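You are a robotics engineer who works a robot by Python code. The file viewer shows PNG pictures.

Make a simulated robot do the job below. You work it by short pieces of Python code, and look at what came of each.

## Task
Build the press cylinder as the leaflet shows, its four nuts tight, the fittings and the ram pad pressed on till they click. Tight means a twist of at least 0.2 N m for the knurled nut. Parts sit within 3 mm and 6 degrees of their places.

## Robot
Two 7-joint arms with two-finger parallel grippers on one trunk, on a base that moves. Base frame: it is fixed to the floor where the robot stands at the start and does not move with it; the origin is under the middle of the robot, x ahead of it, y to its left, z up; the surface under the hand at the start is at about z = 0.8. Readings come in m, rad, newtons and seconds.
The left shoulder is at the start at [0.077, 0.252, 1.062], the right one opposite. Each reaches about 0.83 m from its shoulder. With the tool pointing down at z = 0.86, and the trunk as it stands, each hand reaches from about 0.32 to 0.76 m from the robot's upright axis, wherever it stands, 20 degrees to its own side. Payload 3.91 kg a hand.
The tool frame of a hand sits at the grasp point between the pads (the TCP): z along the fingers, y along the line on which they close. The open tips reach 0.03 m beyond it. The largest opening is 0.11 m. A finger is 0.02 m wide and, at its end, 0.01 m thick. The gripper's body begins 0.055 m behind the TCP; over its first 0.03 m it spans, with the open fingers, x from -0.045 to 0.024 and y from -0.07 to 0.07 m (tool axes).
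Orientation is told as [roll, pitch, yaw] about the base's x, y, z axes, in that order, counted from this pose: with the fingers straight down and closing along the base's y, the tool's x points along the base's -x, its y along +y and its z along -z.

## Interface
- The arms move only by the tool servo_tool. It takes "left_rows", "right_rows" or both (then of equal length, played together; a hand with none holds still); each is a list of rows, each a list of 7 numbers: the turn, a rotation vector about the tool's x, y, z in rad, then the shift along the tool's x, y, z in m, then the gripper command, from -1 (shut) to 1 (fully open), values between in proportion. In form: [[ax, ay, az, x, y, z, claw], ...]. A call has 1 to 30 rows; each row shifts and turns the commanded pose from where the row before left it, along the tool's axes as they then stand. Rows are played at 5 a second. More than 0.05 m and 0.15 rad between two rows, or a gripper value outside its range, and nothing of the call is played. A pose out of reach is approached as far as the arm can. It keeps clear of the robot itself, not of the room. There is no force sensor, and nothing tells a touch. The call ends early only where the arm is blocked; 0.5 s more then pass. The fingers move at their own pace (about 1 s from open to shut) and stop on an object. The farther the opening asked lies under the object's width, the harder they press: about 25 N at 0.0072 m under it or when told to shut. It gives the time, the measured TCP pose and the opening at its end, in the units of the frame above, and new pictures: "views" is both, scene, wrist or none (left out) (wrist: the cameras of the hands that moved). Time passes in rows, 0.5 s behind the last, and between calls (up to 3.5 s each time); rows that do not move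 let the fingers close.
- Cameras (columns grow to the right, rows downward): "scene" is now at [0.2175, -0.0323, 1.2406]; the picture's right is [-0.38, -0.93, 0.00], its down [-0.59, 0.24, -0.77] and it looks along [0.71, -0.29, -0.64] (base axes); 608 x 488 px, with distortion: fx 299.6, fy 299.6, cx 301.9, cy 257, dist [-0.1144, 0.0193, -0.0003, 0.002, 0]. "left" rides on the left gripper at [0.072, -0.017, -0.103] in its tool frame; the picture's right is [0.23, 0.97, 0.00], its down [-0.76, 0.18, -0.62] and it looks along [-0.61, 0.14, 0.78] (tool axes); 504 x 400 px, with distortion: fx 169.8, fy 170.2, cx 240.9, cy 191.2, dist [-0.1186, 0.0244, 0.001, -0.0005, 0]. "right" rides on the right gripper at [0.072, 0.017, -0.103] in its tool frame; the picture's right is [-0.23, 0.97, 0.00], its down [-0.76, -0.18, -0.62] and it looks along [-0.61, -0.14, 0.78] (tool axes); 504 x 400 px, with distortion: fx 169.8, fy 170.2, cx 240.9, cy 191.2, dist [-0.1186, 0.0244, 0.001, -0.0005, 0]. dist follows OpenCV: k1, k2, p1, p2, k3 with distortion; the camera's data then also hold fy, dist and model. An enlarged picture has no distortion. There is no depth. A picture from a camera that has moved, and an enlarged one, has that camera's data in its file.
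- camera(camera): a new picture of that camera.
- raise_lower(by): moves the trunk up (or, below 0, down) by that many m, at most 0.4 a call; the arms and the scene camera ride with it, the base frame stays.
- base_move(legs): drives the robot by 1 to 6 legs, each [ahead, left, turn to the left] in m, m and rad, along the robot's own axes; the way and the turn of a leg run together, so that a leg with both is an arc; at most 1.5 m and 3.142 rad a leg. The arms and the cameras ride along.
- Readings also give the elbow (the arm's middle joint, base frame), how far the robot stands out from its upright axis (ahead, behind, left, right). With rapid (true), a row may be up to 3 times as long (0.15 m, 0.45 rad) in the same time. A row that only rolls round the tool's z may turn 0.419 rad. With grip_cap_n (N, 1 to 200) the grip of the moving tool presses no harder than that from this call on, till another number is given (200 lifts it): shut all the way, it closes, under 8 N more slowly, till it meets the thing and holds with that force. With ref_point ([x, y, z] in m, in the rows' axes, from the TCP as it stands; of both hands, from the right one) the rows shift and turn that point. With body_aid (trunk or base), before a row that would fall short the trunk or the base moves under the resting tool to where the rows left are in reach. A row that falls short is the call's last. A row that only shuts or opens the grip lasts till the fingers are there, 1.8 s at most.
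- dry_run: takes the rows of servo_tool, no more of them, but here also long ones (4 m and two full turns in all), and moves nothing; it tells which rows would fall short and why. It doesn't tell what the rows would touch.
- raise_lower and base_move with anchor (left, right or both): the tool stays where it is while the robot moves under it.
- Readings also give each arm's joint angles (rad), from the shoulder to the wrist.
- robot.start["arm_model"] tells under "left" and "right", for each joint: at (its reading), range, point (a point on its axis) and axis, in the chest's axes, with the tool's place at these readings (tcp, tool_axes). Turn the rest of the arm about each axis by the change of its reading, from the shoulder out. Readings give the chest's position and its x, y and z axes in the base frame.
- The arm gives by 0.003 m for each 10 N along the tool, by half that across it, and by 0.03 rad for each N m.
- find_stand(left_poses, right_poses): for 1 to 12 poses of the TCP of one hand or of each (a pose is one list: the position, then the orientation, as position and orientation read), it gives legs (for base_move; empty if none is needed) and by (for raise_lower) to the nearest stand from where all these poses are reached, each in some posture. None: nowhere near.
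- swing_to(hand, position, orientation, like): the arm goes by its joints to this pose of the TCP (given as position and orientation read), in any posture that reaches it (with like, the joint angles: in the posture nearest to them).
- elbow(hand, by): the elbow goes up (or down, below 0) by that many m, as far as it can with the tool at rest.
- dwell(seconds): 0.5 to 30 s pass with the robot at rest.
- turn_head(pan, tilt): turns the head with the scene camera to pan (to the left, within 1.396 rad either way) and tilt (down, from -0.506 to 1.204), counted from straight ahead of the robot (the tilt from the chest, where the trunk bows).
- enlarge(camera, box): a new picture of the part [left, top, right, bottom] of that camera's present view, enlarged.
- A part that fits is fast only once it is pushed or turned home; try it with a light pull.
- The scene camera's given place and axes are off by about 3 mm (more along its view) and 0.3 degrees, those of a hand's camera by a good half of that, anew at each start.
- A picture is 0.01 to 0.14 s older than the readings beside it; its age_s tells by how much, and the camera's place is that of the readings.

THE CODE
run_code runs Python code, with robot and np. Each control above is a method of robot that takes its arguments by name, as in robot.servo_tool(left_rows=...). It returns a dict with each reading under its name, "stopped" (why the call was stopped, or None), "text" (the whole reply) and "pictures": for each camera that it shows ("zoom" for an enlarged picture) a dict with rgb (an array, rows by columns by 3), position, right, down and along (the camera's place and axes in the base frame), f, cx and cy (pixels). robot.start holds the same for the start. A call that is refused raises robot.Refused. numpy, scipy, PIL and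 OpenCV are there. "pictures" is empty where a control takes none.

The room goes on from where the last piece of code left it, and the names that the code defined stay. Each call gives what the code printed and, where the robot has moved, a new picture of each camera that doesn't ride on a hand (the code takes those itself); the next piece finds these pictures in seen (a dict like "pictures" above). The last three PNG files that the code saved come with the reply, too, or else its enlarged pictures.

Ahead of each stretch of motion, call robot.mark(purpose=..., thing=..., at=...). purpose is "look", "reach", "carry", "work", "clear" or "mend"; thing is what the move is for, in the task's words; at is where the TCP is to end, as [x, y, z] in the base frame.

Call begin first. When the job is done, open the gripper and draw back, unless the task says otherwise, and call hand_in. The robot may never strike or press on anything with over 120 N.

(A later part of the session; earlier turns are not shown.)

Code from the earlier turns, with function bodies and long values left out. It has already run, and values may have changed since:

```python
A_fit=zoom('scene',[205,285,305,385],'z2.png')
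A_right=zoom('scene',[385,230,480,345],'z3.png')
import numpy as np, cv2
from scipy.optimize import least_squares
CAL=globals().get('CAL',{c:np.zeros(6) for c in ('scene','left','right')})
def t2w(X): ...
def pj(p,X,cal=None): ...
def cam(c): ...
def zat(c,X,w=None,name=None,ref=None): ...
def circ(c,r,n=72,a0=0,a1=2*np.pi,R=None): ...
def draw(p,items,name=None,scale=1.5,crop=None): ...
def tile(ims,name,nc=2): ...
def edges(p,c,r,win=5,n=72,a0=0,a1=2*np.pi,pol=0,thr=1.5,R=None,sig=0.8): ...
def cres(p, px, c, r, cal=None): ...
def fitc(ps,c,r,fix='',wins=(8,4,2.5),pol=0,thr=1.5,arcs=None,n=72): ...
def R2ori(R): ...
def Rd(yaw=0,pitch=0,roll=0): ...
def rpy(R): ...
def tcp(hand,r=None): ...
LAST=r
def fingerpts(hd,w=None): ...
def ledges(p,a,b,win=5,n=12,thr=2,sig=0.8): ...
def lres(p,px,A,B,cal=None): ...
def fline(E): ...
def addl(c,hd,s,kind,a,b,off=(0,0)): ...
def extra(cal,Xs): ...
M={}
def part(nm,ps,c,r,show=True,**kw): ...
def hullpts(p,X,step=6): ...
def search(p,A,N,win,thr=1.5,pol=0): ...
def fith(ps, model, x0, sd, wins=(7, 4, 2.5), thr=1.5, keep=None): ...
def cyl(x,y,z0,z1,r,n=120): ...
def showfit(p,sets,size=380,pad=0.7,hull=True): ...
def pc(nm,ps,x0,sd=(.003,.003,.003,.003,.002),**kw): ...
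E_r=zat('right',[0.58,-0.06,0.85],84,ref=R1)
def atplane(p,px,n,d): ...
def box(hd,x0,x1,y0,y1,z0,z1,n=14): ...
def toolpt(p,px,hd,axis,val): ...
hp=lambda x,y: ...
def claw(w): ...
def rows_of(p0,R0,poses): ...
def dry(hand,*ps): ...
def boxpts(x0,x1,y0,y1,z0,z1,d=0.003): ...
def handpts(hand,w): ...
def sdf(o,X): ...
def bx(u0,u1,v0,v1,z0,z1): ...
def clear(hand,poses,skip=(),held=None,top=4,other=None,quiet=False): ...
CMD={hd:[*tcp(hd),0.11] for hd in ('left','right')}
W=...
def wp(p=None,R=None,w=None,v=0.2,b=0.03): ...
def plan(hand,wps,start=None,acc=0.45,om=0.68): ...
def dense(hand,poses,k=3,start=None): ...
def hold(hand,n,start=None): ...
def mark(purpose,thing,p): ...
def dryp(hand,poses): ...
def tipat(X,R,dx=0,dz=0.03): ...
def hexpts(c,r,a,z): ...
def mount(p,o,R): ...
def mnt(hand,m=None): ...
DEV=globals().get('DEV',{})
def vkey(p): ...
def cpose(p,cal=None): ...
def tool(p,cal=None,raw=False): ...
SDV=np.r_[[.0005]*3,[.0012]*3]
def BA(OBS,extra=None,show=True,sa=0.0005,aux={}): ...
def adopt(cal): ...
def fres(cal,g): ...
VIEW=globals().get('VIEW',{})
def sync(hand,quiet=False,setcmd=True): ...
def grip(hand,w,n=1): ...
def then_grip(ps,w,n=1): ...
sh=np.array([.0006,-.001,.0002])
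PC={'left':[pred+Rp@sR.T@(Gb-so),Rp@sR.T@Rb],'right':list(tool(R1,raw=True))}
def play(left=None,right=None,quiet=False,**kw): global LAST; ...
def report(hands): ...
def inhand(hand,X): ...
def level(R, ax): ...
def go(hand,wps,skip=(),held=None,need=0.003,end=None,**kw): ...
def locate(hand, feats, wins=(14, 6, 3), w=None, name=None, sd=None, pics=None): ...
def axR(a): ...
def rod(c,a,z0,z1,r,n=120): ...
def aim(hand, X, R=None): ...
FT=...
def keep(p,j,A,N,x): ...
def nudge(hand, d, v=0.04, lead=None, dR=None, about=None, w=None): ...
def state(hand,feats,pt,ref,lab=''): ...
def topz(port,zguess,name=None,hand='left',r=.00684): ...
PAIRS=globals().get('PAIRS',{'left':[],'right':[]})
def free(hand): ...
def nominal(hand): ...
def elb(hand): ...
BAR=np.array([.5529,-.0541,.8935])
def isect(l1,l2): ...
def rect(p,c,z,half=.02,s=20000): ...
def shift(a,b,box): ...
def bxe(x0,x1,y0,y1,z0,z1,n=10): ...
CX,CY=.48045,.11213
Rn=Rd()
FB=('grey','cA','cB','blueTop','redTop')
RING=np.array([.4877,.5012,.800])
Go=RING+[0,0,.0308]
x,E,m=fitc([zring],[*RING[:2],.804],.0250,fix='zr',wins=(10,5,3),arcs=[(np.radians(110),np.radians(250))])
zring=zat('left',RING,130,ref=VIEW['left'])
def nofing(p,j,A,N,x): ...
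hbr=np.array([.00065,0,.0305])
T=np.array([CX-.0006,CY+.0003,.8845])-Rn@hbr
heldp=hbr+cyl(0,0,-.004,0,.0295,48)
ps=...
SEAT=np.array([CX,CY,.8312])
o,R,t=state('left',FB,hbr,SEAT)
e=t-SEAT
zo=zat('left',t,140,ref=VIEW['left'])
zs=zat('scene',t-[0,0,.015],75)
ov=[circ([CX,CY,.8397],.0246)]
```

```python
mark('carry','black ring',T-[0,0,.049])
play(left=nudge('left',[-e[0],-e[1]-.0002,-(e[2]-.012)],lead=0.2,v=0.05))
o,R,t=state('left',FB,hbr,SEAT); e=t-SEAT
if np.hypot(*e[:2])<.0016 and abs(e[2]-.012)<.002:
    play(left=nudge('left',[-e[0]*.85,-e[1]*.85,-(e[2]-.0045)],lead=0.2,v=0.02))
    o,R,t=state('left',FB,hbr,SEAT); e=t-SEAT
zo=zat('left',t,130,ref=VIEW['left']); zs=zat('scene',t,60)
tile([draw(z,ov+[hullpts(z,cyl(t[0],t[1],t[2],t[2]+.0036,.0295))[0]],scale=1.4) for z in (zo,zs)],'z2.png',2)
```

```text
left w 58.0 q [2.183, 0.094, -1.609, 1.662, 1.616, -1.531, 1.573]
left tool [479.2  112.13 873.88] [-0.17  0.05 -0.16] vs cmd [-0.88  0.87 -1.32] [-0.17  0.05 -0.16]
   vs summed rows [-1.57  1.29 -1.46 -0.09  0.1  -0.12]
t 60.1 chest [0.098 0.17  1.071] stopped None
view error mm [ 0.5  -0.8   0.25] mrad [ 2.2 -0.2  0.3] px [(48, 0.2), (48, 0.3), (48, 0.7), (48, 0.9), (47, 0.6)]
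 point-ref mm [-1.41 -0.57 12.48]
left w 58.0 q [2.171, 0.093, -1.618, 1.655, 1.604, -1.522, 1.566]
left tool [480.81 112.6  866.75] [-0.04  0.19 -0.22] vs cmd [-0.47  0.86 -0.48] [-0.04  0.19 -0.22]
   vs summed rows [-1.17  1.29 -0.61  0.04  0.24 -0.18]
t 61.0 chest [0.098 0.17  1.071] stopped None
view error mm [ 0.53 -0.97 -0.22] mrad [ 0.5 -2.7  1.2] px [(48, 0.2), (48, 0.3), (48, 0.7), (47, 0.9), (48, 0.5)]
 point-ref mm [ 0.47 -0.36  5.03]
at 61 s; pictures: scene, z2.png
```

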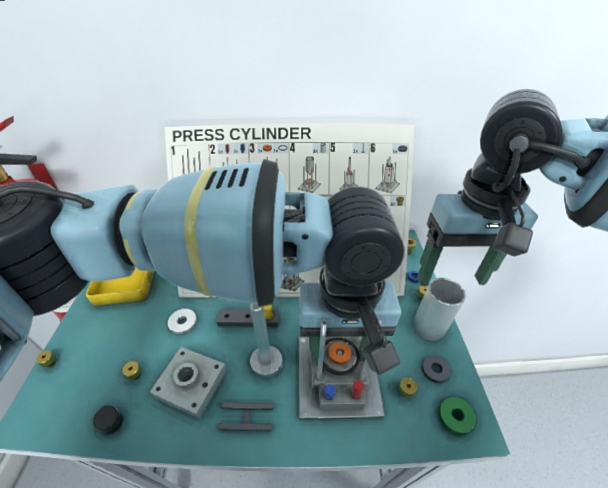

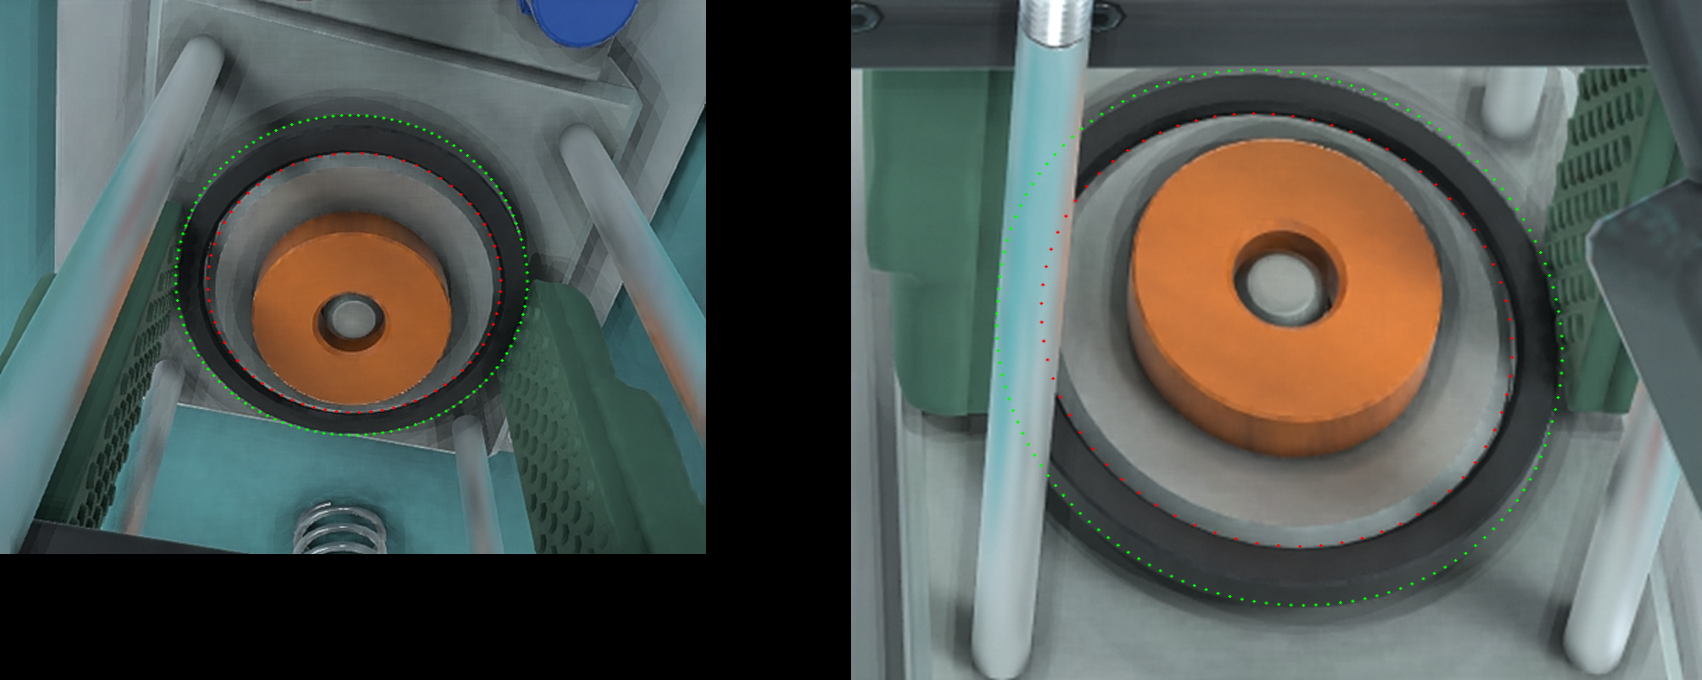

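```python
# the right hand's last view, tied to the map
sync('right',quiet=True,setcmd=False); locate('right',[FT[k] for k in ('grey','wiper','yel','barrel')],w=130)
Gbar=np.array([*BAR[:2],.8915]); zb2=zat('right',BAR,150,ref=VIEW['right'])
x,E,m=fitc([zb2,A_right,E_r],BAR,.02494,wins=(4,3,2)); print('barrel',x*1e3); Gbar[:2]=x[:2]; BAR=x[:3]
d=Gbar-tool(VIEW['right'])[0]; print(d*1e3)
psr=nudge('right',d,v=0.08,lead=0.4,dR=Rd()@tool(VIEW['right'])[1].T); clear('right',psr,skip=('barrel',))
nominal('left'); o=CMD['left'][0].copy()
psl=go('left',[wp(o+[0,0,.0003],w=0.066,b=0.0003),wp(o+[0,0,.045],v=0.08,b=0.01),wp(o+[0,0,.16],w=0.055,b=0.04),wp([.489,.335,1.03],Rd(),0.036)],skip=('orange','boss','body'),need=0.001)
psr=then_grip(hold('right',len(psl)-len(psr)-5)+psr,0.0,5)
mark('reach','barrel',Gbar); play(left=psl,right=psr); free('left')
zs=zat('scene',[CX,CY,.84],60); ims=[]; pc('ringSeat',[zs],[CX,CY,.8315,.835,.0295],sd=(.0005,.0005,.002,.002,0),wins=(8,4,3))
locate('right',[FT[k] for k in ('grey','yel','nut3')],w=100); o,R=tool(VIEW['right'])
zb2=zat('right',BAR,200,ref=VIEW['right']); x,E,m=fitc([zb2],BAR,.02494,fix='z',wins=(10,5,3)); print('barrel',x*1e3,'in hand',(x[:3]-o)@R*1e3,rpy(R))
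tile([zs,draw(zb2,[circ(x[:3],x[3])],scale=1.2)],'z1.png')
```

```text
view error mm [-0.92 -0.15  0.15] mrad [-1.3  0.6  0.1] px [(48, 0.4), (48, 0.2), (32, 0.2), (48, 0.1)]
barrel [552.636  -54.0759 893.29    24.9475]
[ -0.8013  -0.6322 -53.6693]
right clearance: table/finger@4 61.3, nut4/finger@4 68.0, grey/finger@4 75.8, leaflet/finger@4 77.3
left clearance: rodBR/house@0 2.0, rodBL/house@0 2.1, rodFR/house@7 4.0, rodFL/house@0 4.0
18 rows; every row is in reach
left w 35.8 q [2.416, 0.71, -1.431, 1.934, 1.897, -1.791, 1.281]
left tool [ 489.28  336.04 1029.71] [-0.02  0.23 -0.2 ] vs cmd [ 0.28  1.04 -0.29] [-0.01  0.23 -0.2 ]
   vs summed rows [-0.18  1.33 -0.37  0.08  0.3  -0.17]
right w 55.6 q [2.22, 0.785, -1.632, 1.813, -1.51, 1.553, -2.124]
right tool [553.23 -53.14 891.94] [ 0.19 -0.15 -0.23] vs cmd [1.13 1.59 0.61] [ 0.13  0.01 -0.  ]
   vs summed rows [ 1.13  1.59  0.61  0.13  0.01 -0.  ]
t 65.0 chest [0.098 0.17  1.074] stopped None
ringSeat [480.81 111.81 829.32 833.36  29.5 ] 0.28
view error mm [ 0.19 -0.76  3.43] mrad [-0.2 -0.2  0. ] px [(48, 0.4)]
barrel [555.631  -54.8359 893.29    25.9903] in hand [-2.1929 -0.9096  2.0981] [ 0.18 -0.16 -0.23]
at 65 s; pictures: scene, z1.png
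```

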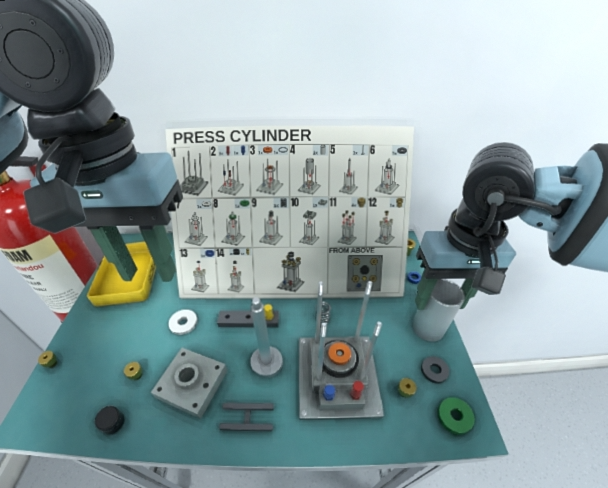

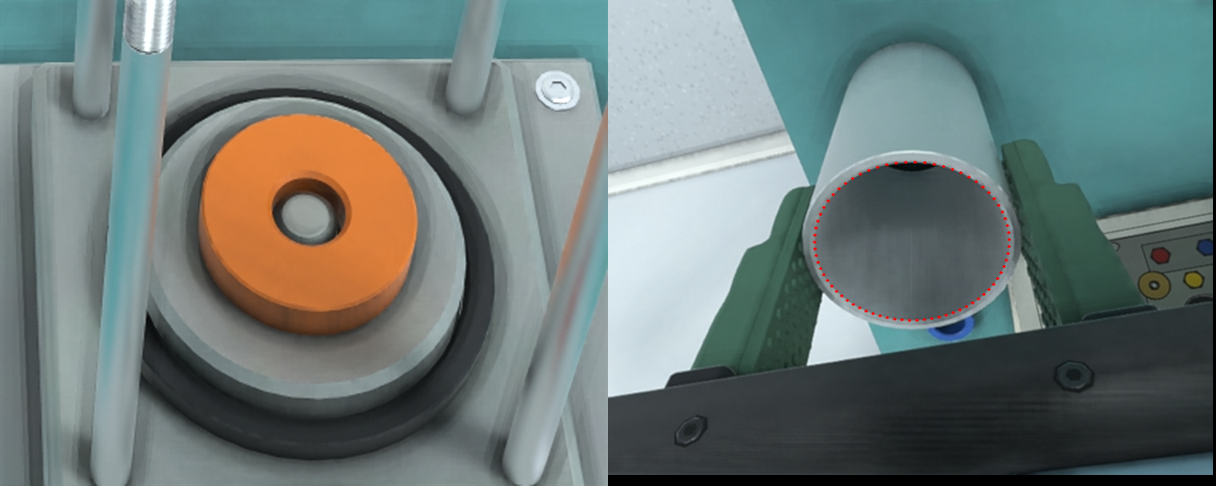

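```python
DEV.pop(VIEW['right']['_k']); o,R=tool(VIEW['right'])
x,E,m=fitc([zb2],BAR,.02495,fix='r',wins=(10,5,3)); print('barrel',x*1e3,'in hand',(x[:3]-o)@R*1e3,rpy(R))
xx,D,m=fith([zb2],lambda y,p:[cyl(y[0],y[1],y[2],x[2],.02808)],[x[0],x[1],x[2]-.0933],[.001,.001,.002],keep=lambda p,j,A,N,y:A[:,1]<pj(p,x[:3]-[0,0,.045])[1]); print('foot',xx*1e3,m)
htop=(x[:3]-o)@R; ax=R.T@[0,0,1.]; hbb=htop-ax*.0933; print(hbb*1e3,ax)
W.pop('barrel'); W['ring']=('c',CX,CY,.829,.8332,.0295); W['body']=bx(.4415,.5195,.073,.151,.8,.8292)
PAIRS['right'].append((PC['right'][0].copy(),PC['right'][1].copy(),VIEW['right']))
nominal('right'); o=CMD['right'][0]; Rbar=level(Rd(),ax); SEAT=np.array([CX,CY,.8332]); T=SEAT+[0,0,.020]-Rbar@hbb
heldp=hbb+np.concatenate([circ([0,0,-z],.0281,48) for z in np.linspace(0,.093,20)])
ps=go('right',[wp(o+[0,0,.05],v=0.12,b=0.03),wp([.53,-.02,1.08],Rbar,b=0.05),wp([T[0],T[1],1.085],b=0.022),wp(T+[0,0,.03],v=0.12),wp(T,v=0.08)],held=(.0556,heldp),skip=('table',))
mark('carry','barrel',T-[0,0,.02]); play(right=ps)
o,R,t=state('right',FB,hbb,SEAT); free('right'); e=t-SEAT; print(R@ax)
zo=zat('right',t+[0,0,.04],200,ref=VIEW['right']); zs=zat('scene',t+[0,0,.03],110); zl=zat('left',t+[0,0,.03],130)
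tile([draw(z,ov+[hullpts(z,rod(t,R@ax,0,.0933,.0281))[0]],scale=1.05) for z in (zo,zs,zl)],'z2.png',3)
```

```text
barrel [549.2802 -52.722  900.9657  24.95  ] in hand [ 3.9287  0.4375 -9.0373] [ 0.19 -0.15 -0.23]
foot [552.5045 -53.3233 800.2505] 0.1598290493298009
[ 4.1784  0.1244 84.2618] [-0.0027  0.0034 -1.    ]
right clearance: rodFR/held@52 10.9, rodFL/held@36 11.1, rodBL/held@36 11.2, rodBR/held@52 11.3
18 rows; every row is in reach
right w 55.6 q [2.327, 0.415, -1.593, 1.895, -1.389, 1.566, -1.672]
right tool [484.22 111.17 936.5 ] [ 0.08 -0.25 -0.22] vs cmd [-0.18 -0.55 -0.97] [-0.12 -0.1  -0.22]
   vs summed rows [ 0.97  0.6  -0.51 -0.08 -0.07 -0.17]
t 69.1 chest [0.097 0.17  1.073] stopped None
view error mm [-0.88 -0.84  0.3 ] mrad [ 1.6  0.4 -0.9] px [(48, 0.1), (48, 0.4), (48, 0.5), (47, 0.6), (47, 0.4)]
 point-ref mm [-0.99 -1.31 19.27]
[-0.0014  0.0004  1.    ]
at 69 s; pictures: scene, z2.png
```

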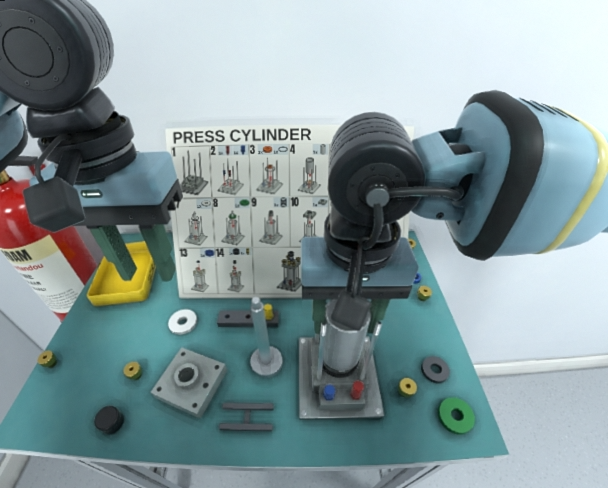

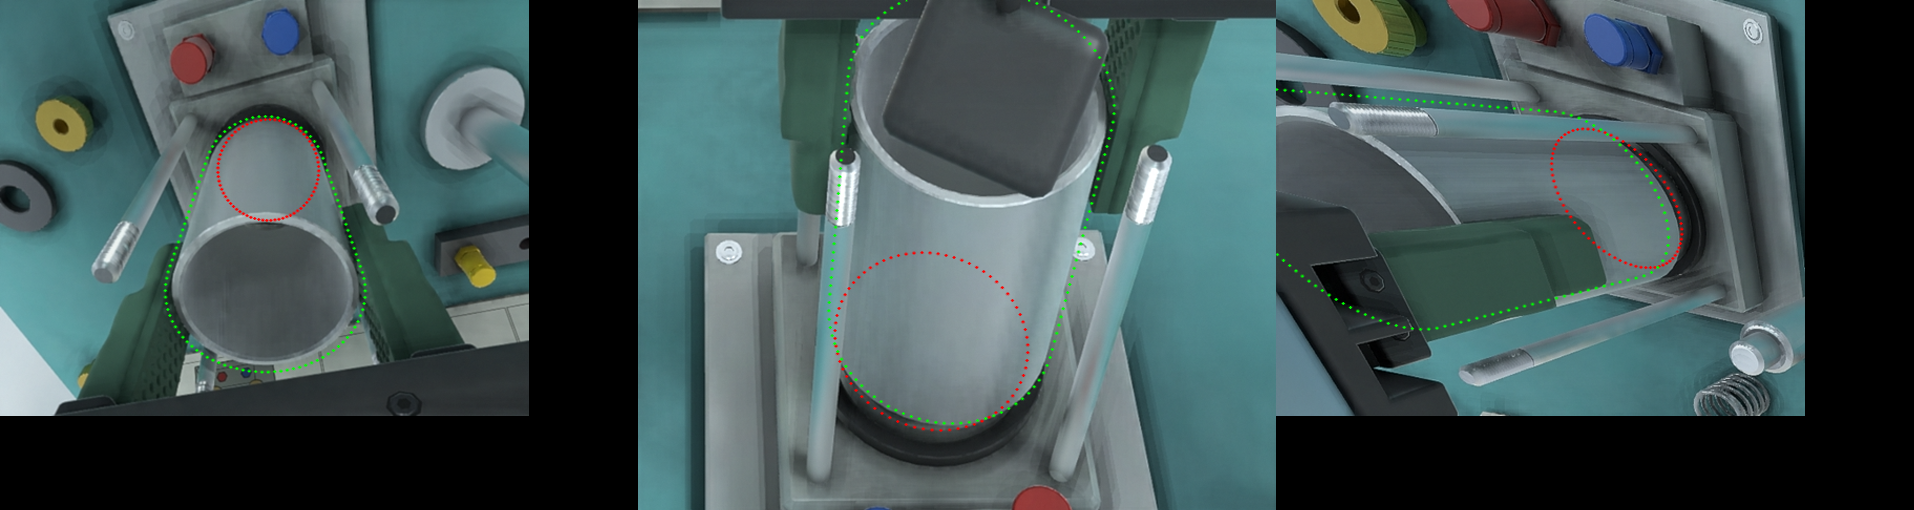

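```python
og,Rg=tool(zb2); hbb=(np.array([.55255,-.05330,.8001])-og)@Rg; print(hbb*1e3)
t=o+R@hbb; a=R@ax
VIEW['left']=cam('left'); locate('left',[FT[k] for k in ('grey','nut3','blueTop','redTop','cB','cC')]); 
VIEW['scene']=cam('scene'); locate('scene',[FT[k] for k in ('grey','cA','cB','cD','blueTop','redTop','white','nut3')],w=60)
def mod(x,p): return [rod(x[:3],[x[3],x[4],1],0,.0933,.02805)]
x,D,m=fith([zo,zs,zl],mod,[*t,a[0],a[1]],[.002,.002,.001,.005,.005],wins=(5,3,2)); print('fit',(x[:3]-SEAT)*1e3,x[3:],m,'model',(t-SEAT)*1e3)
tile([draw(z,ov+[hullpts(z,mod(x,z)[0])[0]],scale=1.05) for z in (zo,zs,zl)],'z2.png',3)
```

```text
[ 0.9266 -0.466  91.8343]
view error mm [ 0.24 -0.03 -0.33] mrad [-0.2  0.2 -0.3] px [(34, 1.4), (48, 1.0), (40, 0.5), (38, 0.8), (48, 0.4), (48, 0.1)]
view error mm [ 0.41 -0.48  0.1 ] mrad [0.8 0.6 0.6] px [(48, 0.1), (48, 0.5), (48, 0.9), (48, 0.5), (47, 1.2), (48, 0.4), (48, 0.3), (41, 2.5)]
fit [ 1.9933 -1.5488 12.3099] [ 0.0016 -0.0004] 0.44188750741412264 model [ 2.2873 -1.8919 11.7119]
at 69 s; pictures: z2.png
```

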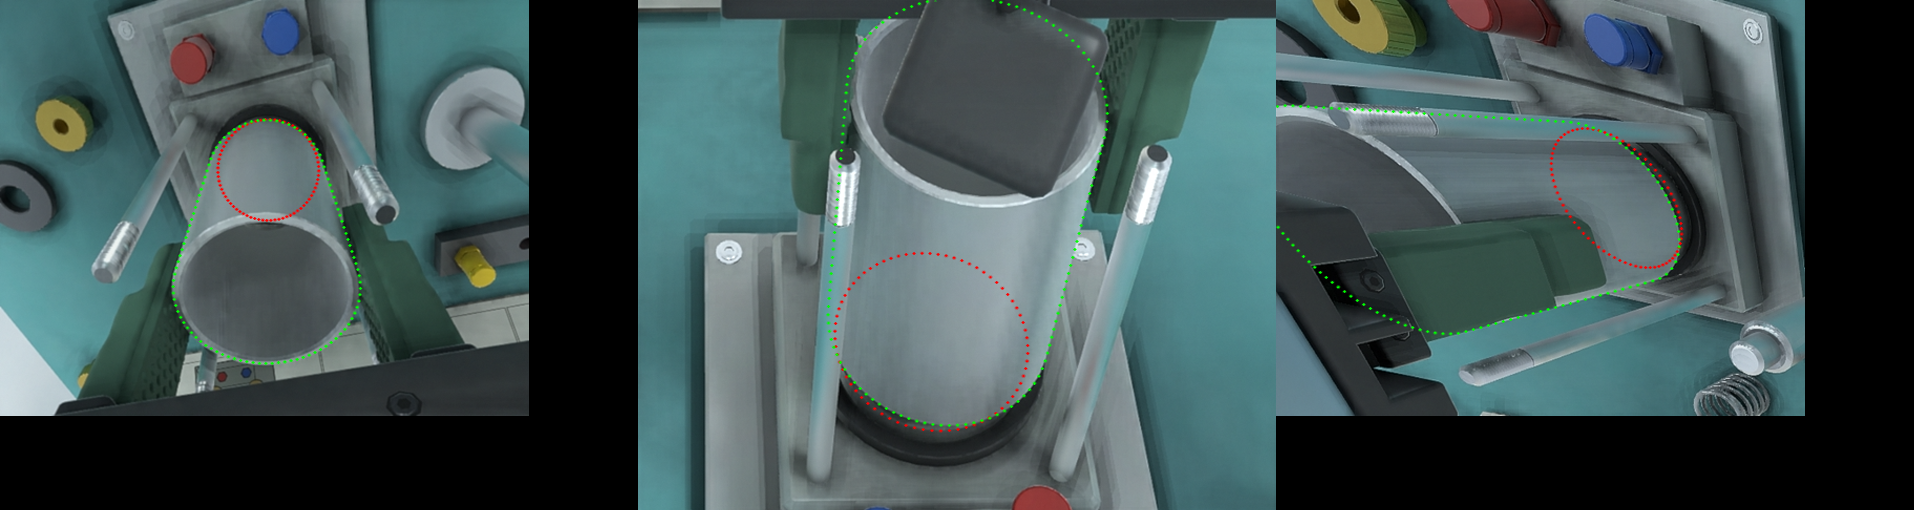

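```python
hbb=(x[:3]-[0,0,.0003]-o)@R
mark('carry','barrel',CMD['right'][0]+[-.002,.0016,-.012])
play(right=nudge('right',[-.002,.00155,-.0025],lead=0.6,v=0.02))
o,R,t=state('right',FB,hbb,SEAT); e=t-SEAT
if np.hypot(*e[:2])<.0014:
    play(right=nudge('right',[-e[0]*.8,-e[1]*.8,-e[2]-.0003],lead=0.15,v=0.02))
    o,R,t=state('right',FB,hbb,SEAT); e=t-SEAT
zo=zat('right',t+[0,0,.04],200,ref=VIEW['right']); zs=zat('scene',t+[0,0,.01],70); zl=zat('left',t+[0,0,.01],84)
tile([draw(z,[hullpts(z,rod(t,R@ax,0,.0933,.0281))[0]],scale=1.05) for z in (zo,zs,zl)],'z2.png',3)
```

```text
right w 55.6 q [2.321, 0.41, -1.595, 1.901, -1.393, 1.562, -1.662]
right tool [480.46 111.16 934.2 ] [ 0.09 -0.18 -0.27] vs cmd [-1.94 -2.12 -0.77] [-0.1  -0.03 -0.27]
   vs summed rows [-0.79 -0.97 -0.3  -0.06  0.01 -0.21]
t 69.8 chest [0.097 0.17  1.073] stopped None
view error mm [ 0.9   1.21 -0.13] mrad [ 0.8  0.2 -0.8] px [(48, 0.2), (48, 0.5), (48, 0.5), (46, 0.9), (48, 0.3)]
 point-ref mm [-0.06  0.37  9.31]
right w 55.6 q [2.306, 0.408, -1.616, 1.902, -1.412, 1.541, -1.662]
right tool [481.48 111.96 925.78] [ 0.1  -0.16 -0.28] vs cmd [-0.97 -1.02  0.41] [-0.09 -0.01 -0.28]
   vs summed rows [ 0.17  0.13  0.88 -0.05  0.02 -0.23]
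t 70.9 chest [0.097 0.171 1.078] stopped None
view error mm [-0.11  0.55  0.67] mrad [ 0.2 -0.5 -0. ] px [(48, 0.2), (48, 0.6), (48, 0.6), (47, 0.9), (47, 0.3)]
 point-ref mm [0.05 0.45 1.74]
at 71 s; pictures: scene, z2.png
```

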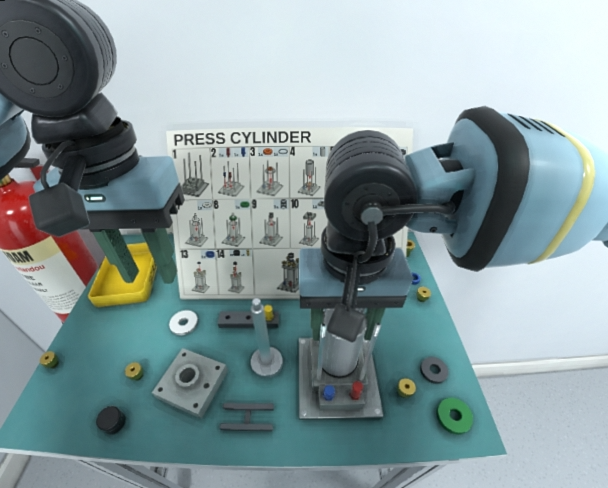

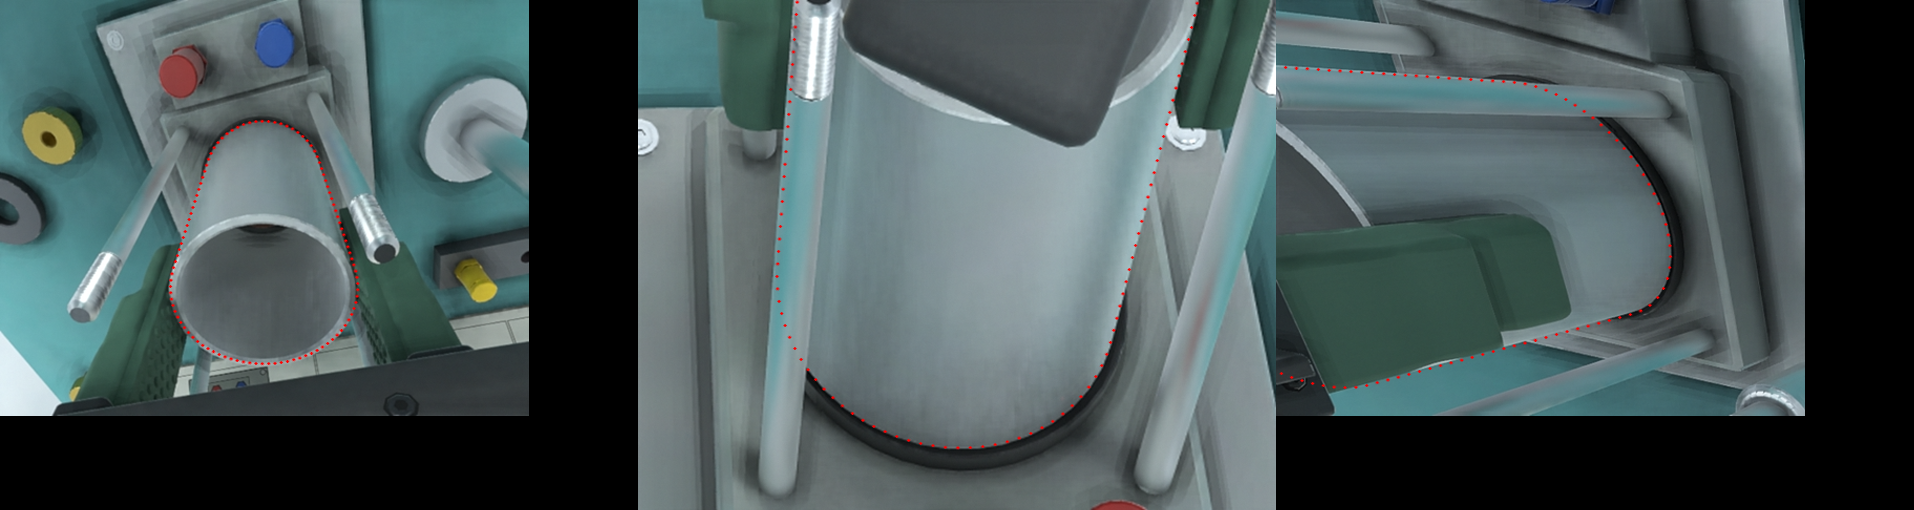

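```python
VIEW['left']=cam('left'); locate('left',[FT[k] for k in ('nut3','blueTop','redTop','cB','cC','cA')]); 
VIEW['scene']=cam('scene'); locate('scene',[FT[k] for k in ('grey','cA','cB','cD','blueTop','redTop','white')],w=60)
zl=zat('left',[CX,CY+.025,.833],44,ref=VIEW['left']); zs=zat('scene',[CX-.025,CY,.833],40,ref=VIEW['scene'])
tile([draw(z,[circ([CX,CY,zz],.0295,120) for zz in (.829,.831)]+[circ([CX,CY,.835],.028,120)],scale=1.6) for z in (zl,zs)],'z1.png')
```

```text
view error mm [0.2  0.52 0.22] mrad [-2.  -0.4  0.6] px [(48, 0.6), (39, 0.6), (40, 1.0), (48, 0.5), (48, 0.3), (46, 0.2)]
view error mm [ 0.32 -0.57  0.23] mrad [1.1 0.4 0.5] px [(48, 0.1), (48, 0.4), (48, 0.6), (48, 0.4), (46, 1.0), (48, 0.4), (48, 0.3)]
at 71 s; pictures: z1.png
```

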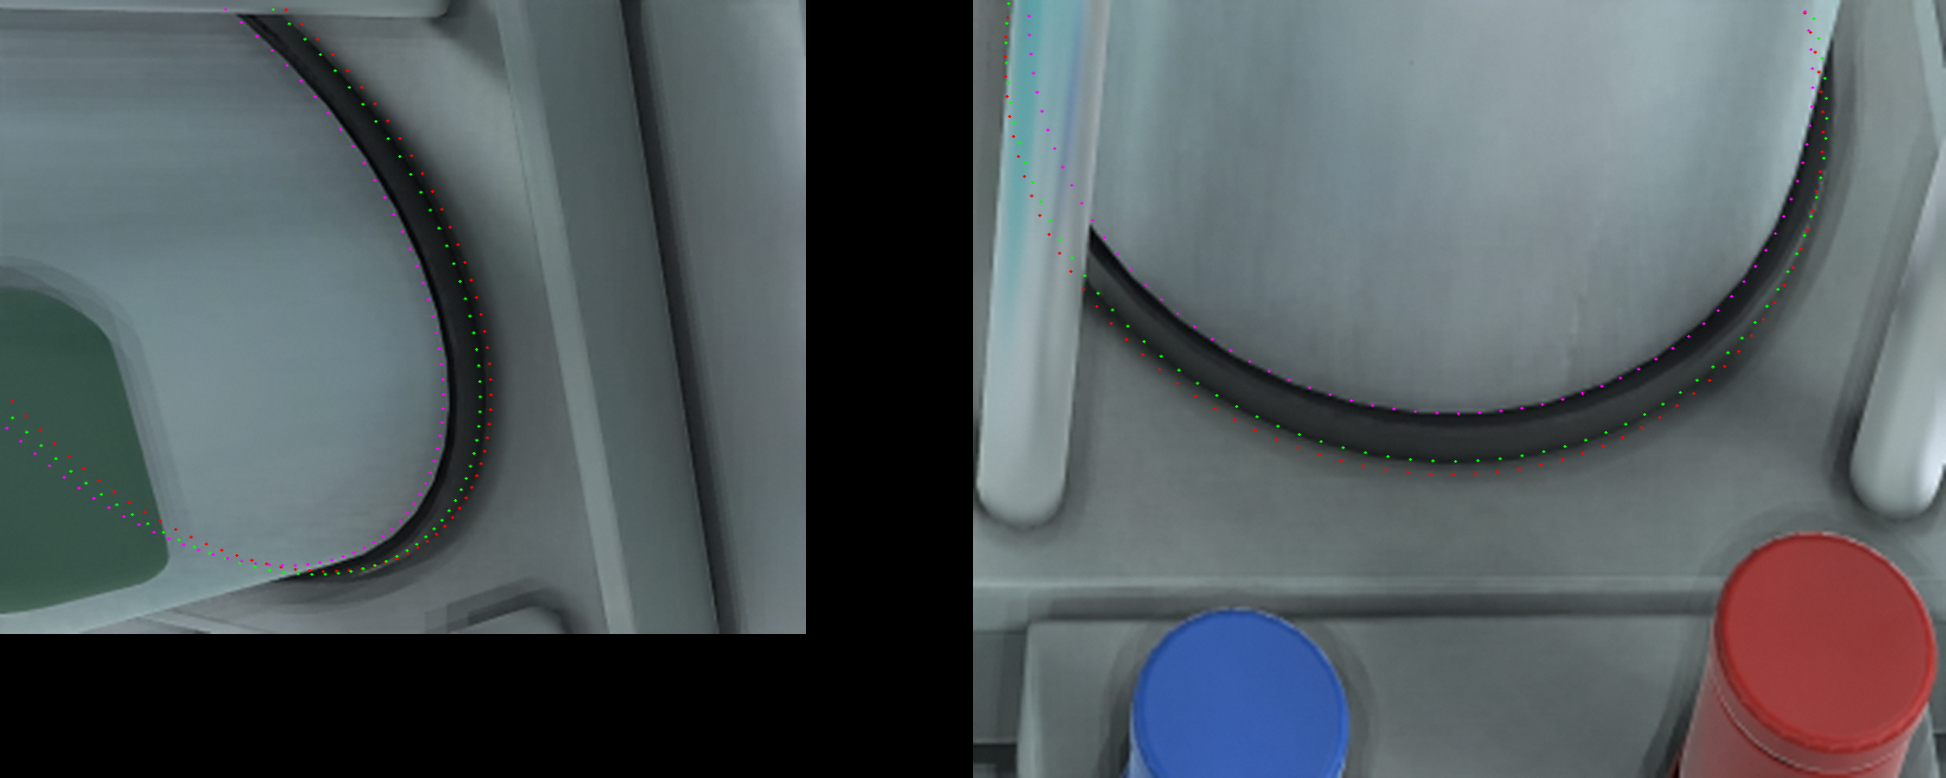

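```python
W['body']=bx(.4415,.5195,.073,.151,.8,.8305); W['barrel']=('c',CX,CY,.834,.9278,.0281); W.pop('orange'); W.pop('boss')
GREY=np.array([*FT['grey'][0][:2],.800]); PIS=np.array([.4890,.2201,.800])
nominal('right'); o=CMD['right'][0].copy()
psr=go('right',[wp(o+[0,0,.0003],w=0.066,b=0.0003),wp(o+[0,0,.088],v=0.15,b=0.025),wp([*GREY[:2],1.015],Rd(),0.056,b=0.05),wp([*GREY[:2],.945],v=0.15)],skip=('barrel',))
nominal('left'); Gp=np.array([*PIS[:2],.917])
psl=go('left',[wp(Gp+[0,0,.092],Rd(),0.034,b=0.025),wp(Gp+[0,0,.03],v=0.1)])
psl=hold('left',6)+psl
for i in range(0,max(len(psl),len(psr)),2): print(round(psl[min(i,len(psl)-1)][0][1]-psr[min(i,len(psr)-1)][0][1],3),end=' ')
mark('reach','piston',Gp); play(left=psl,right=psr); free('left'); free('right')
locate('left',[FT[k] for k in ('cA','cB','cP','blueTop','redTop')]); o,R=tool(VIEW['left'])
zp=zat('left',PIS+[0,0,.07],200,ref=VIEW['left']); ims=[]
def pmod(x,p): return [rod(x[:3],[x[3],x[4],1],0.0003,.0105,.02443),rod(x[:3],[x[3],x[4],1],.03,.1435,.00803)]
x,D,m=fith([zp,A_fit],pmod,[*PIS,0,0],[.002,.002,.0005,.002,.002],wins=(6,3,2)); print('piston',x*1e3,m,'tool',o*1e3)
locate('right',[FT[k] for k in ('grey','nut3','redTop')]+[(M['green_in'][:3]+sh,.0083,0)])
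VIEW['scene']=cam('scene'); locate('scene',[FT[k] for k in ('cA','cB','cD','blueTop','redTop')],w=60)
zs=zat('scene',[CX,CY,.90],100,ref=VIEW['scene']); zr=zat('right',[CX,CY,.90],170,ref=VIEW['right'])
xb,E,m=fitc([zs,zr],[CX,CY,.9275],.02495,wins=(4,3,2)); print('barrel top',xb*1e3,m)
tile([draw(zp,[hullpts(zp,X)[0] for X in pmod(x,zp)],scale=1.1),draw(zs,[circ(xb[:3],xb[3])],scale=1),draw(zr,[circ(xb[:3],xb[3])],scale=1.1)],'z1.png',3)
```

```text
right clearance: rodBL/finger@3 14.7, rodBR/finger@3 14.8, rodFR/rail@0 16.8, rodFL/rail@0 17.0
15 rows; every row is in reach
left clearance: piston/finger@15 8.3, rodBL/rail@23 42.8, rodFL/rail@23 45.3, barrel/finger@23 49.9
8 rows; every row is in reach
0.223 0.223 0.223 0.215 0.191 0.226 0.259 0.26 left w 34.8 q [2.297, 0.41, -1.548, 1.871, 1.74, -1.611, 1.475]
left tool [488.33 220.46 945.87] [ 0.06 -0.28 -0.14] vs cmd [-0.67  0.36 -1.13] [ 0.06 -0.28 -0.14]
   vs summed rows [-1.12  0.94 -1.43  0.14 -0.18 -0.12]
right w 56.6 q [2.313, 0.873, -1.56, 2.105, -1.391, 1.639, -1.913]
right tool [472.59 -40.97 945.53] [ 0.04  0.12 -0.18] vs cmd [-0.   -0.7   0.53] [ 0.04  0.12 -0.18]
   vs summed rows [ 0.91  0.02  0.66  0.06  0.13 -0.14]
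t 74.3 chest [0.097 0.171 1.076] stopped None
view error mm [1.27 0.08 0.76] mrad [ 1.  -0.2  1.2] px [(48, 0.2), (48, 0.5), (48, 0.4), (46, 0.4), (39, 0.2)]
piston [489.3748 220.3242 799.8513   0.398    0.2926] 0.24514556476600546 tool [489.6064 220.7284 946.6639]
view error mm [-0.05  0.05  0.05] mrad [-5.3  0.2  0.8] px [(48, 0.2), (48, 0.6), (48, 0.4), (48, 0.4)]
view error mm [-0.26  0.03  0.19] mrad [-0.2 -0.8 -0.1] px [(48, 0.4), (48, 0.7), (48, 0.4), (47, 0.9), (48, 0.4)]
barrel top [480.4216 112.4109 928.7163  24.941 ] 0.3102954942618739
at 74 s; pictures: scene, z1.png
```

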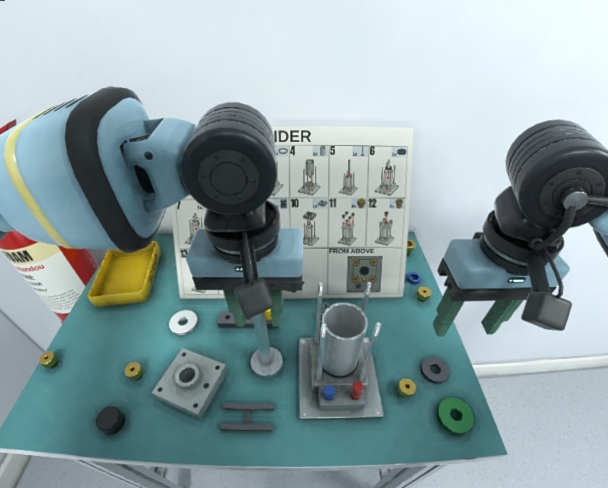

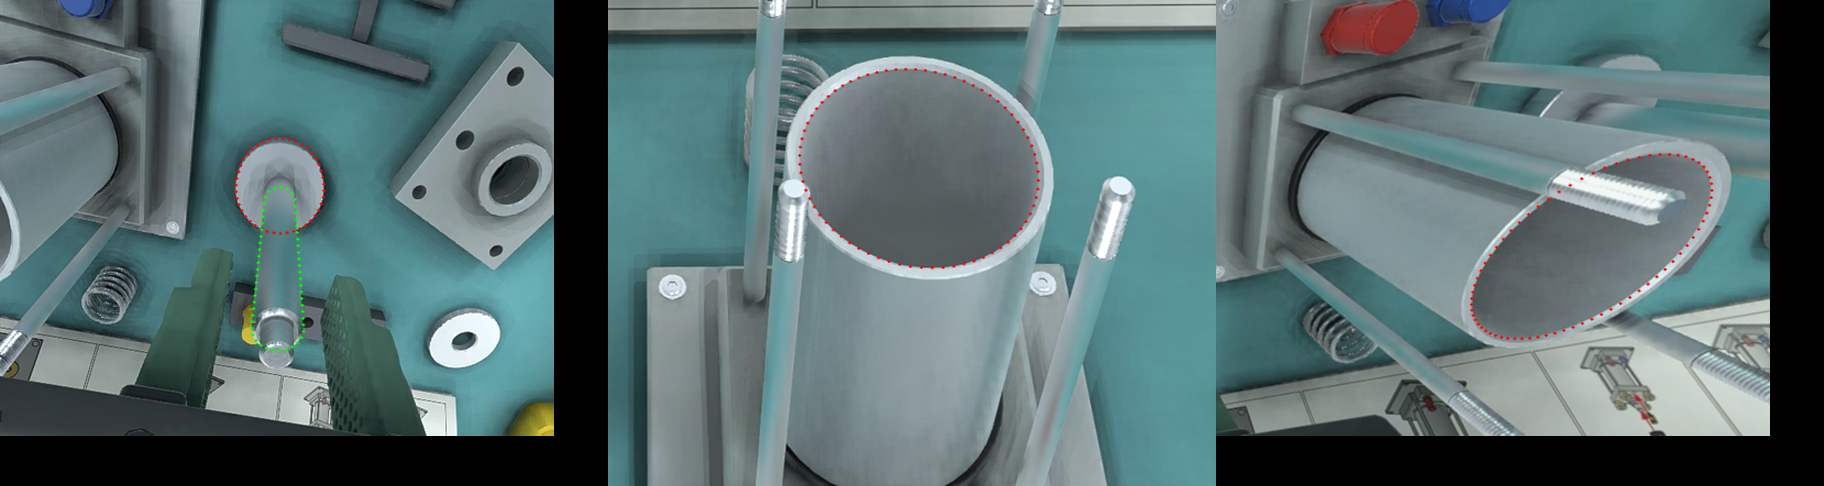

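```python
BT=np.array([.48043,.11235,.9285]); PIS=np.array([.48937,.22032,.800])
mark('reach','piston',Gp)
play(left=then_grip(nudge('left',[-.0002,-.0005,-.0297],v=0.07,lead=0.5,dR=Rd()@tool(VIEW['left'])[1].T),0.0))
assert 0.013<LAST['left_grip_width']<0.017
locate('left',[FT[k] for k in ('cA','cB','cP','blueTop')]); o,R=tool(VIEW['left'])
zp=zat('left',PIS+[0,0,.04],170,ref=VIEW['left']); VIEW['scene']=cam('scene'); zs=zat('scene',PIS+[0,0,.04],100,ref=VIEW['scene'])
def pmod(x,p): return [rod(x[:3],[x[3],x[4],1],0.0003,.0105,.02443)]
x,D,m=fith([zp],pmod,[*PIS,0,0],[.002,.002,.0002,0,0],wins=(8,4,2)); print('piston',x*1e3,m,'tool',o*1e3,rpy(R))
hbp=(x[:3]-o)@R; ax=R.T@[0,0,1.]; print(hbp*1e3,ax)
assert abs(hbp[0])<.003 and abs(hbp[1])<.002 and abs(hbp[2]-.117)<.003
tile([draw(zp,[hullpts(zp,X)[0] for X in pmod(x,zp)],scale=1.1),zs],'z1.png',2)
W.pop('piston'); W.pop('pistonD'); nominal('left'); o=CMD['left'][0]; Rpi=level(Rd(),ax); T=BT+[0,0,.012]-Rpi@hbp
heldp=hbp+np.r_[cyl(0,0,-.011,0,.0245,48),cyl(0,0,-.05,-.03,.008,16)]
ps=go('left',[wp([o[0],o[1],1.105],v=0.2,b=0.035),wp([T[0],T[1],1.108],Rpi,b=0.025),wp(T,v=0.08)],held=(.0155,heldp),skip=('table',))
mark('carry','piston',T-[0,0,.09]); play(left=ps)
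o,R,t=state('left',('cA','cB','blueTop','redTop','nut3'),hbp,BT); free('left'); a=R@ax; print(a)
zo=zat('left',t,130,ref=VIEW['left']); zs=zat('scene',t,80); VIEW['right']=cam('right'); zr=zat('right',t,150,ref=VIEW['right'])
tile([draw(z,[circ(BT,.025),hullpts(z,rod(t,a,.0003,.0105,.02443))[0]],scale=1.05) for z in (zo,zs,zr)],'z2.png',3)
```

```text
left w 15.6 q [2.244, 0.415, -1.574, 1.887, 1.689, -1.574, 1.48]
left tool [487.91 221.05 917.77] [-0.28  0.28 -0.04] vs cmd [-0.89  1.45  0.47] [-0.16 -0.01 -0.11]
   vs summed rows [-1.38  2.07  0.17 -0.08  0.08 -0.09]
t 75.8 chest [0.097 0.171 1.076] stopped None
view error mm [ 0.47 -2.01 -0.16] mrad [ 7.  -0.3  0.7] px [(48, 0.2), (48, 0.2), (48, 0.3), (48, 0.2)]
piston [492.2879 220.7137 794.592    0.       0.    ] 0.7538267136943375 tool [488.4029 219.8171 917.7469] [ 0.13  0.26 -0.  ]
[ -4.453    0.6228 123.1373] [ 0.0046  0.0022 -1.    ]
Traceback (most recent call last):
  File "code66", line 11, in <module>
    assert abs(hbp[0])<.003 and abs(hbp[1])<.002 and abs(hbp[2]-.117)<.003
           ^^^^^^^^^^^^^^^^^^^^^^^^^^^^^^^^^^^^^^^^^^^^^^^^^^^^^^^^^^^^^^^
AssertionError
at 76 s; pictures: scene, 482_zoom.png, 483_zoom.png, 485_zoom.png
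```

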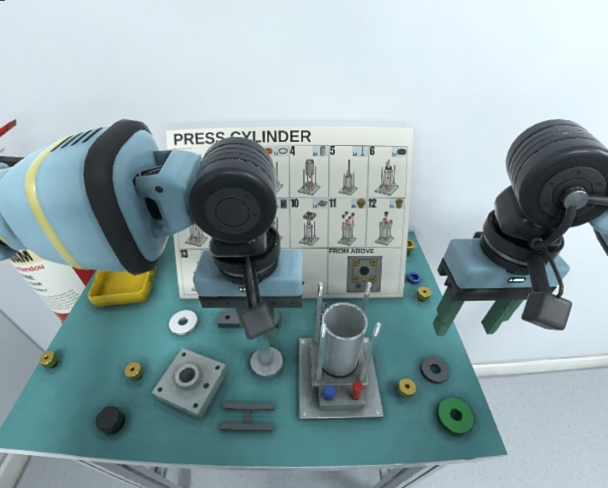

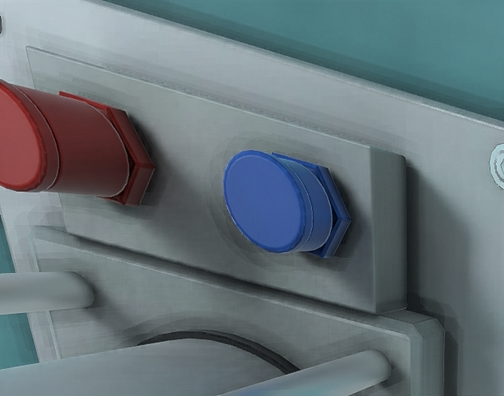

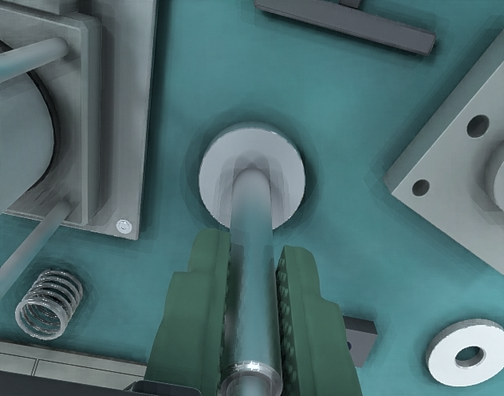

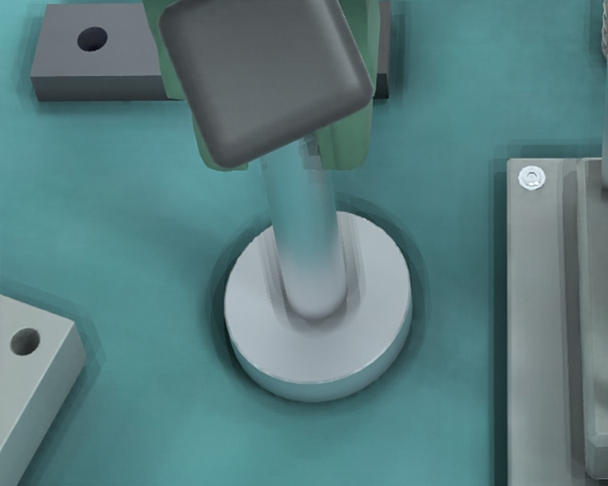

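```python
lib15=r'''
def rob(r,f): return np.sign(r)*f*np.sqrt(np.log1p((r/f)**2))
def fith(ps,model,x0,sd,wins=(7,4,2.5),thr=1.5,keep=None):
    x0=np.array(x0,float); sd=np.array(sd,float); fr=sd>0; x=x0.copy()
    for w in wins:
        D=[]
        for p in ps:
            for j,X in enumerate(model(x,p)):
                a,n=hullpts(p,X)
                if keep: k=keep(p,j,a,n,x); a,n=a[k],n[k]
                e,n=search(p,a,n,w,thr); D.append((p,j,e,n))
        def data(z):
            Ms={id(p):model(z,p) for p in ps}
            return np.concatenate([(e*n).sum(1)-(pj(p,Ms[id(p)][j])@n.T).max(0) for p,j,e,n in D if len(e)])
        def f(y):
            z=x.copy(); z[fr]=y
            return np.r_[rob(data(z),max(0.6,w/5))*0.5,(y-x0[fr])/sd[fr]]
        s=least_squares(f,x[fr],x_scale=sd[fr]); x[fr]=s.x
    return x,D,float(np.median(np.abs(data(x))))
def locate(hand,feats,wins=(14,6,3),w=None,name=None,sd=None,pics=None,quiet=False):
    ref=VIEW[hand]; cpose(ref); key=ref['_k']; sd=SDV*[1.3,1.3,1.3,1.2,1.2,1.2] if sd is None else sd
    H,Wd=ref['rgb'].shape[:2]
    def vis(f):
        o,R=cpose(ref); Y=(f[0]-o)@R
        if Y[2]<0.02 or np.hypot(*Y[:2])/Y[2]>2.2: return False
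        u,v=pj(ref,f[0]); return 6<u<Wd-6 and 6<v<H-6
    feats=[f for f in feats if vis(f)]
    ps=[zat(hand,f[0],w or max(Wd/6,1.5*np.ptp(pj(ref,circ(f[0],f[1],12)),axis=0).max()),ref=ref) for f in feats]
    for p in ps: cpose(p); p['_k']=key
    DEV[key]=np.zeros(6)
    for wn in wins:
        E=[edges(p,f[0],f[1],wn,48,pol=f[2],thr=1.5) for p,f in zip(ps,feats)]
        def fn(d):
            cal=dict(CAL); cal[key]=d
            return np.concatenate([rob(cres(p,e,f[0],f[1],cal),max(0.8,wn/4))*0.3 for p,e,f in zip(ps,E,feats) if len(e)]+[d/sd])
        s=least_squares(fn,DEV[key],x_scale=1e-3); DEV[key]=s.x
    if not quiet: print(hand,'view error mm',np.round(s.x[:3]*1e3,2),'mrad',np.round(s.x[3:]*1e3,1),'px',[(len(e),round(float(np.median(np.abs(cres(p,e,f[0],f[1])))),1)) for p,e,f in zip(ps,E,feats) if len(e)])
    if name: tile([showfit(p,[circ(f[0],f[1],24)],250,hull=False) for p,f in zip(ps,feats)],name,6)
    return ps
def look(c,feats,**kw):
    VIEW[c]=cam(c); locate(c,[FT[k] for k in feats],**kw); return VIEW[c]
'''
open('lib.py','a').write(lib15); exec(lib15)
FT['green']=(M['green_in'][:3]+sh,.0083,0)
locate('left',[FT[k] for k in ('cA','cB','cP','blueTop','redTop','white')],name='z3.png'); o,R=tool(VIEW['left'])
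locate('scene',[FT[k] for k in ('cA','cB','cD','blueTop','redTop','grey','green')],w=60)
x,D,m=fith([zp,zs],pmod,[*PIS,0,0],[.002,.002,.0002,0,0],wins=(8,4,2)); print('piston',x*1e3,m,'tool',o*1e3,rpy(R))
hbp=(x[:3]-o)@R; ax=R.T@[0,0,1.]; print(hbp*1e3,ax)
tile([draw(z,[hullpts(z,X)[0] for X in pmod(x,z)],scale=1.4) for z in (zp,zs)],'z1.png',2)
```

```text
left view error mm [ 0.42 -0.33  0.07] mrad [-0.3 -0.3  0.2] px [(48, 0.2), (48, 0.5), (48, 0.3), (47, 0.5), (47, 0.6), (48, 0.3)]
scene view error mm [ 0.08 -0.25  0.05] mrad [ 0.5 -0.2  0.3] px [(48, 0.4), (48, 0.7), (48, 0.5), (46, 0.8), (48, 0.5), (48, 0.1), (48, 0.4)]
piston [489.4045 220.3392 800.0077   0.       0.    ] 0.16709392389324762 tool [488.3587 220.7082 917.8529] [-0.29  0.26 -0.03]
[ -1.587    0.2309 117.8395] [ 0.0046 -0.0051 -1.    ]
at 76 s; pictures: z3.png, z1.png
```

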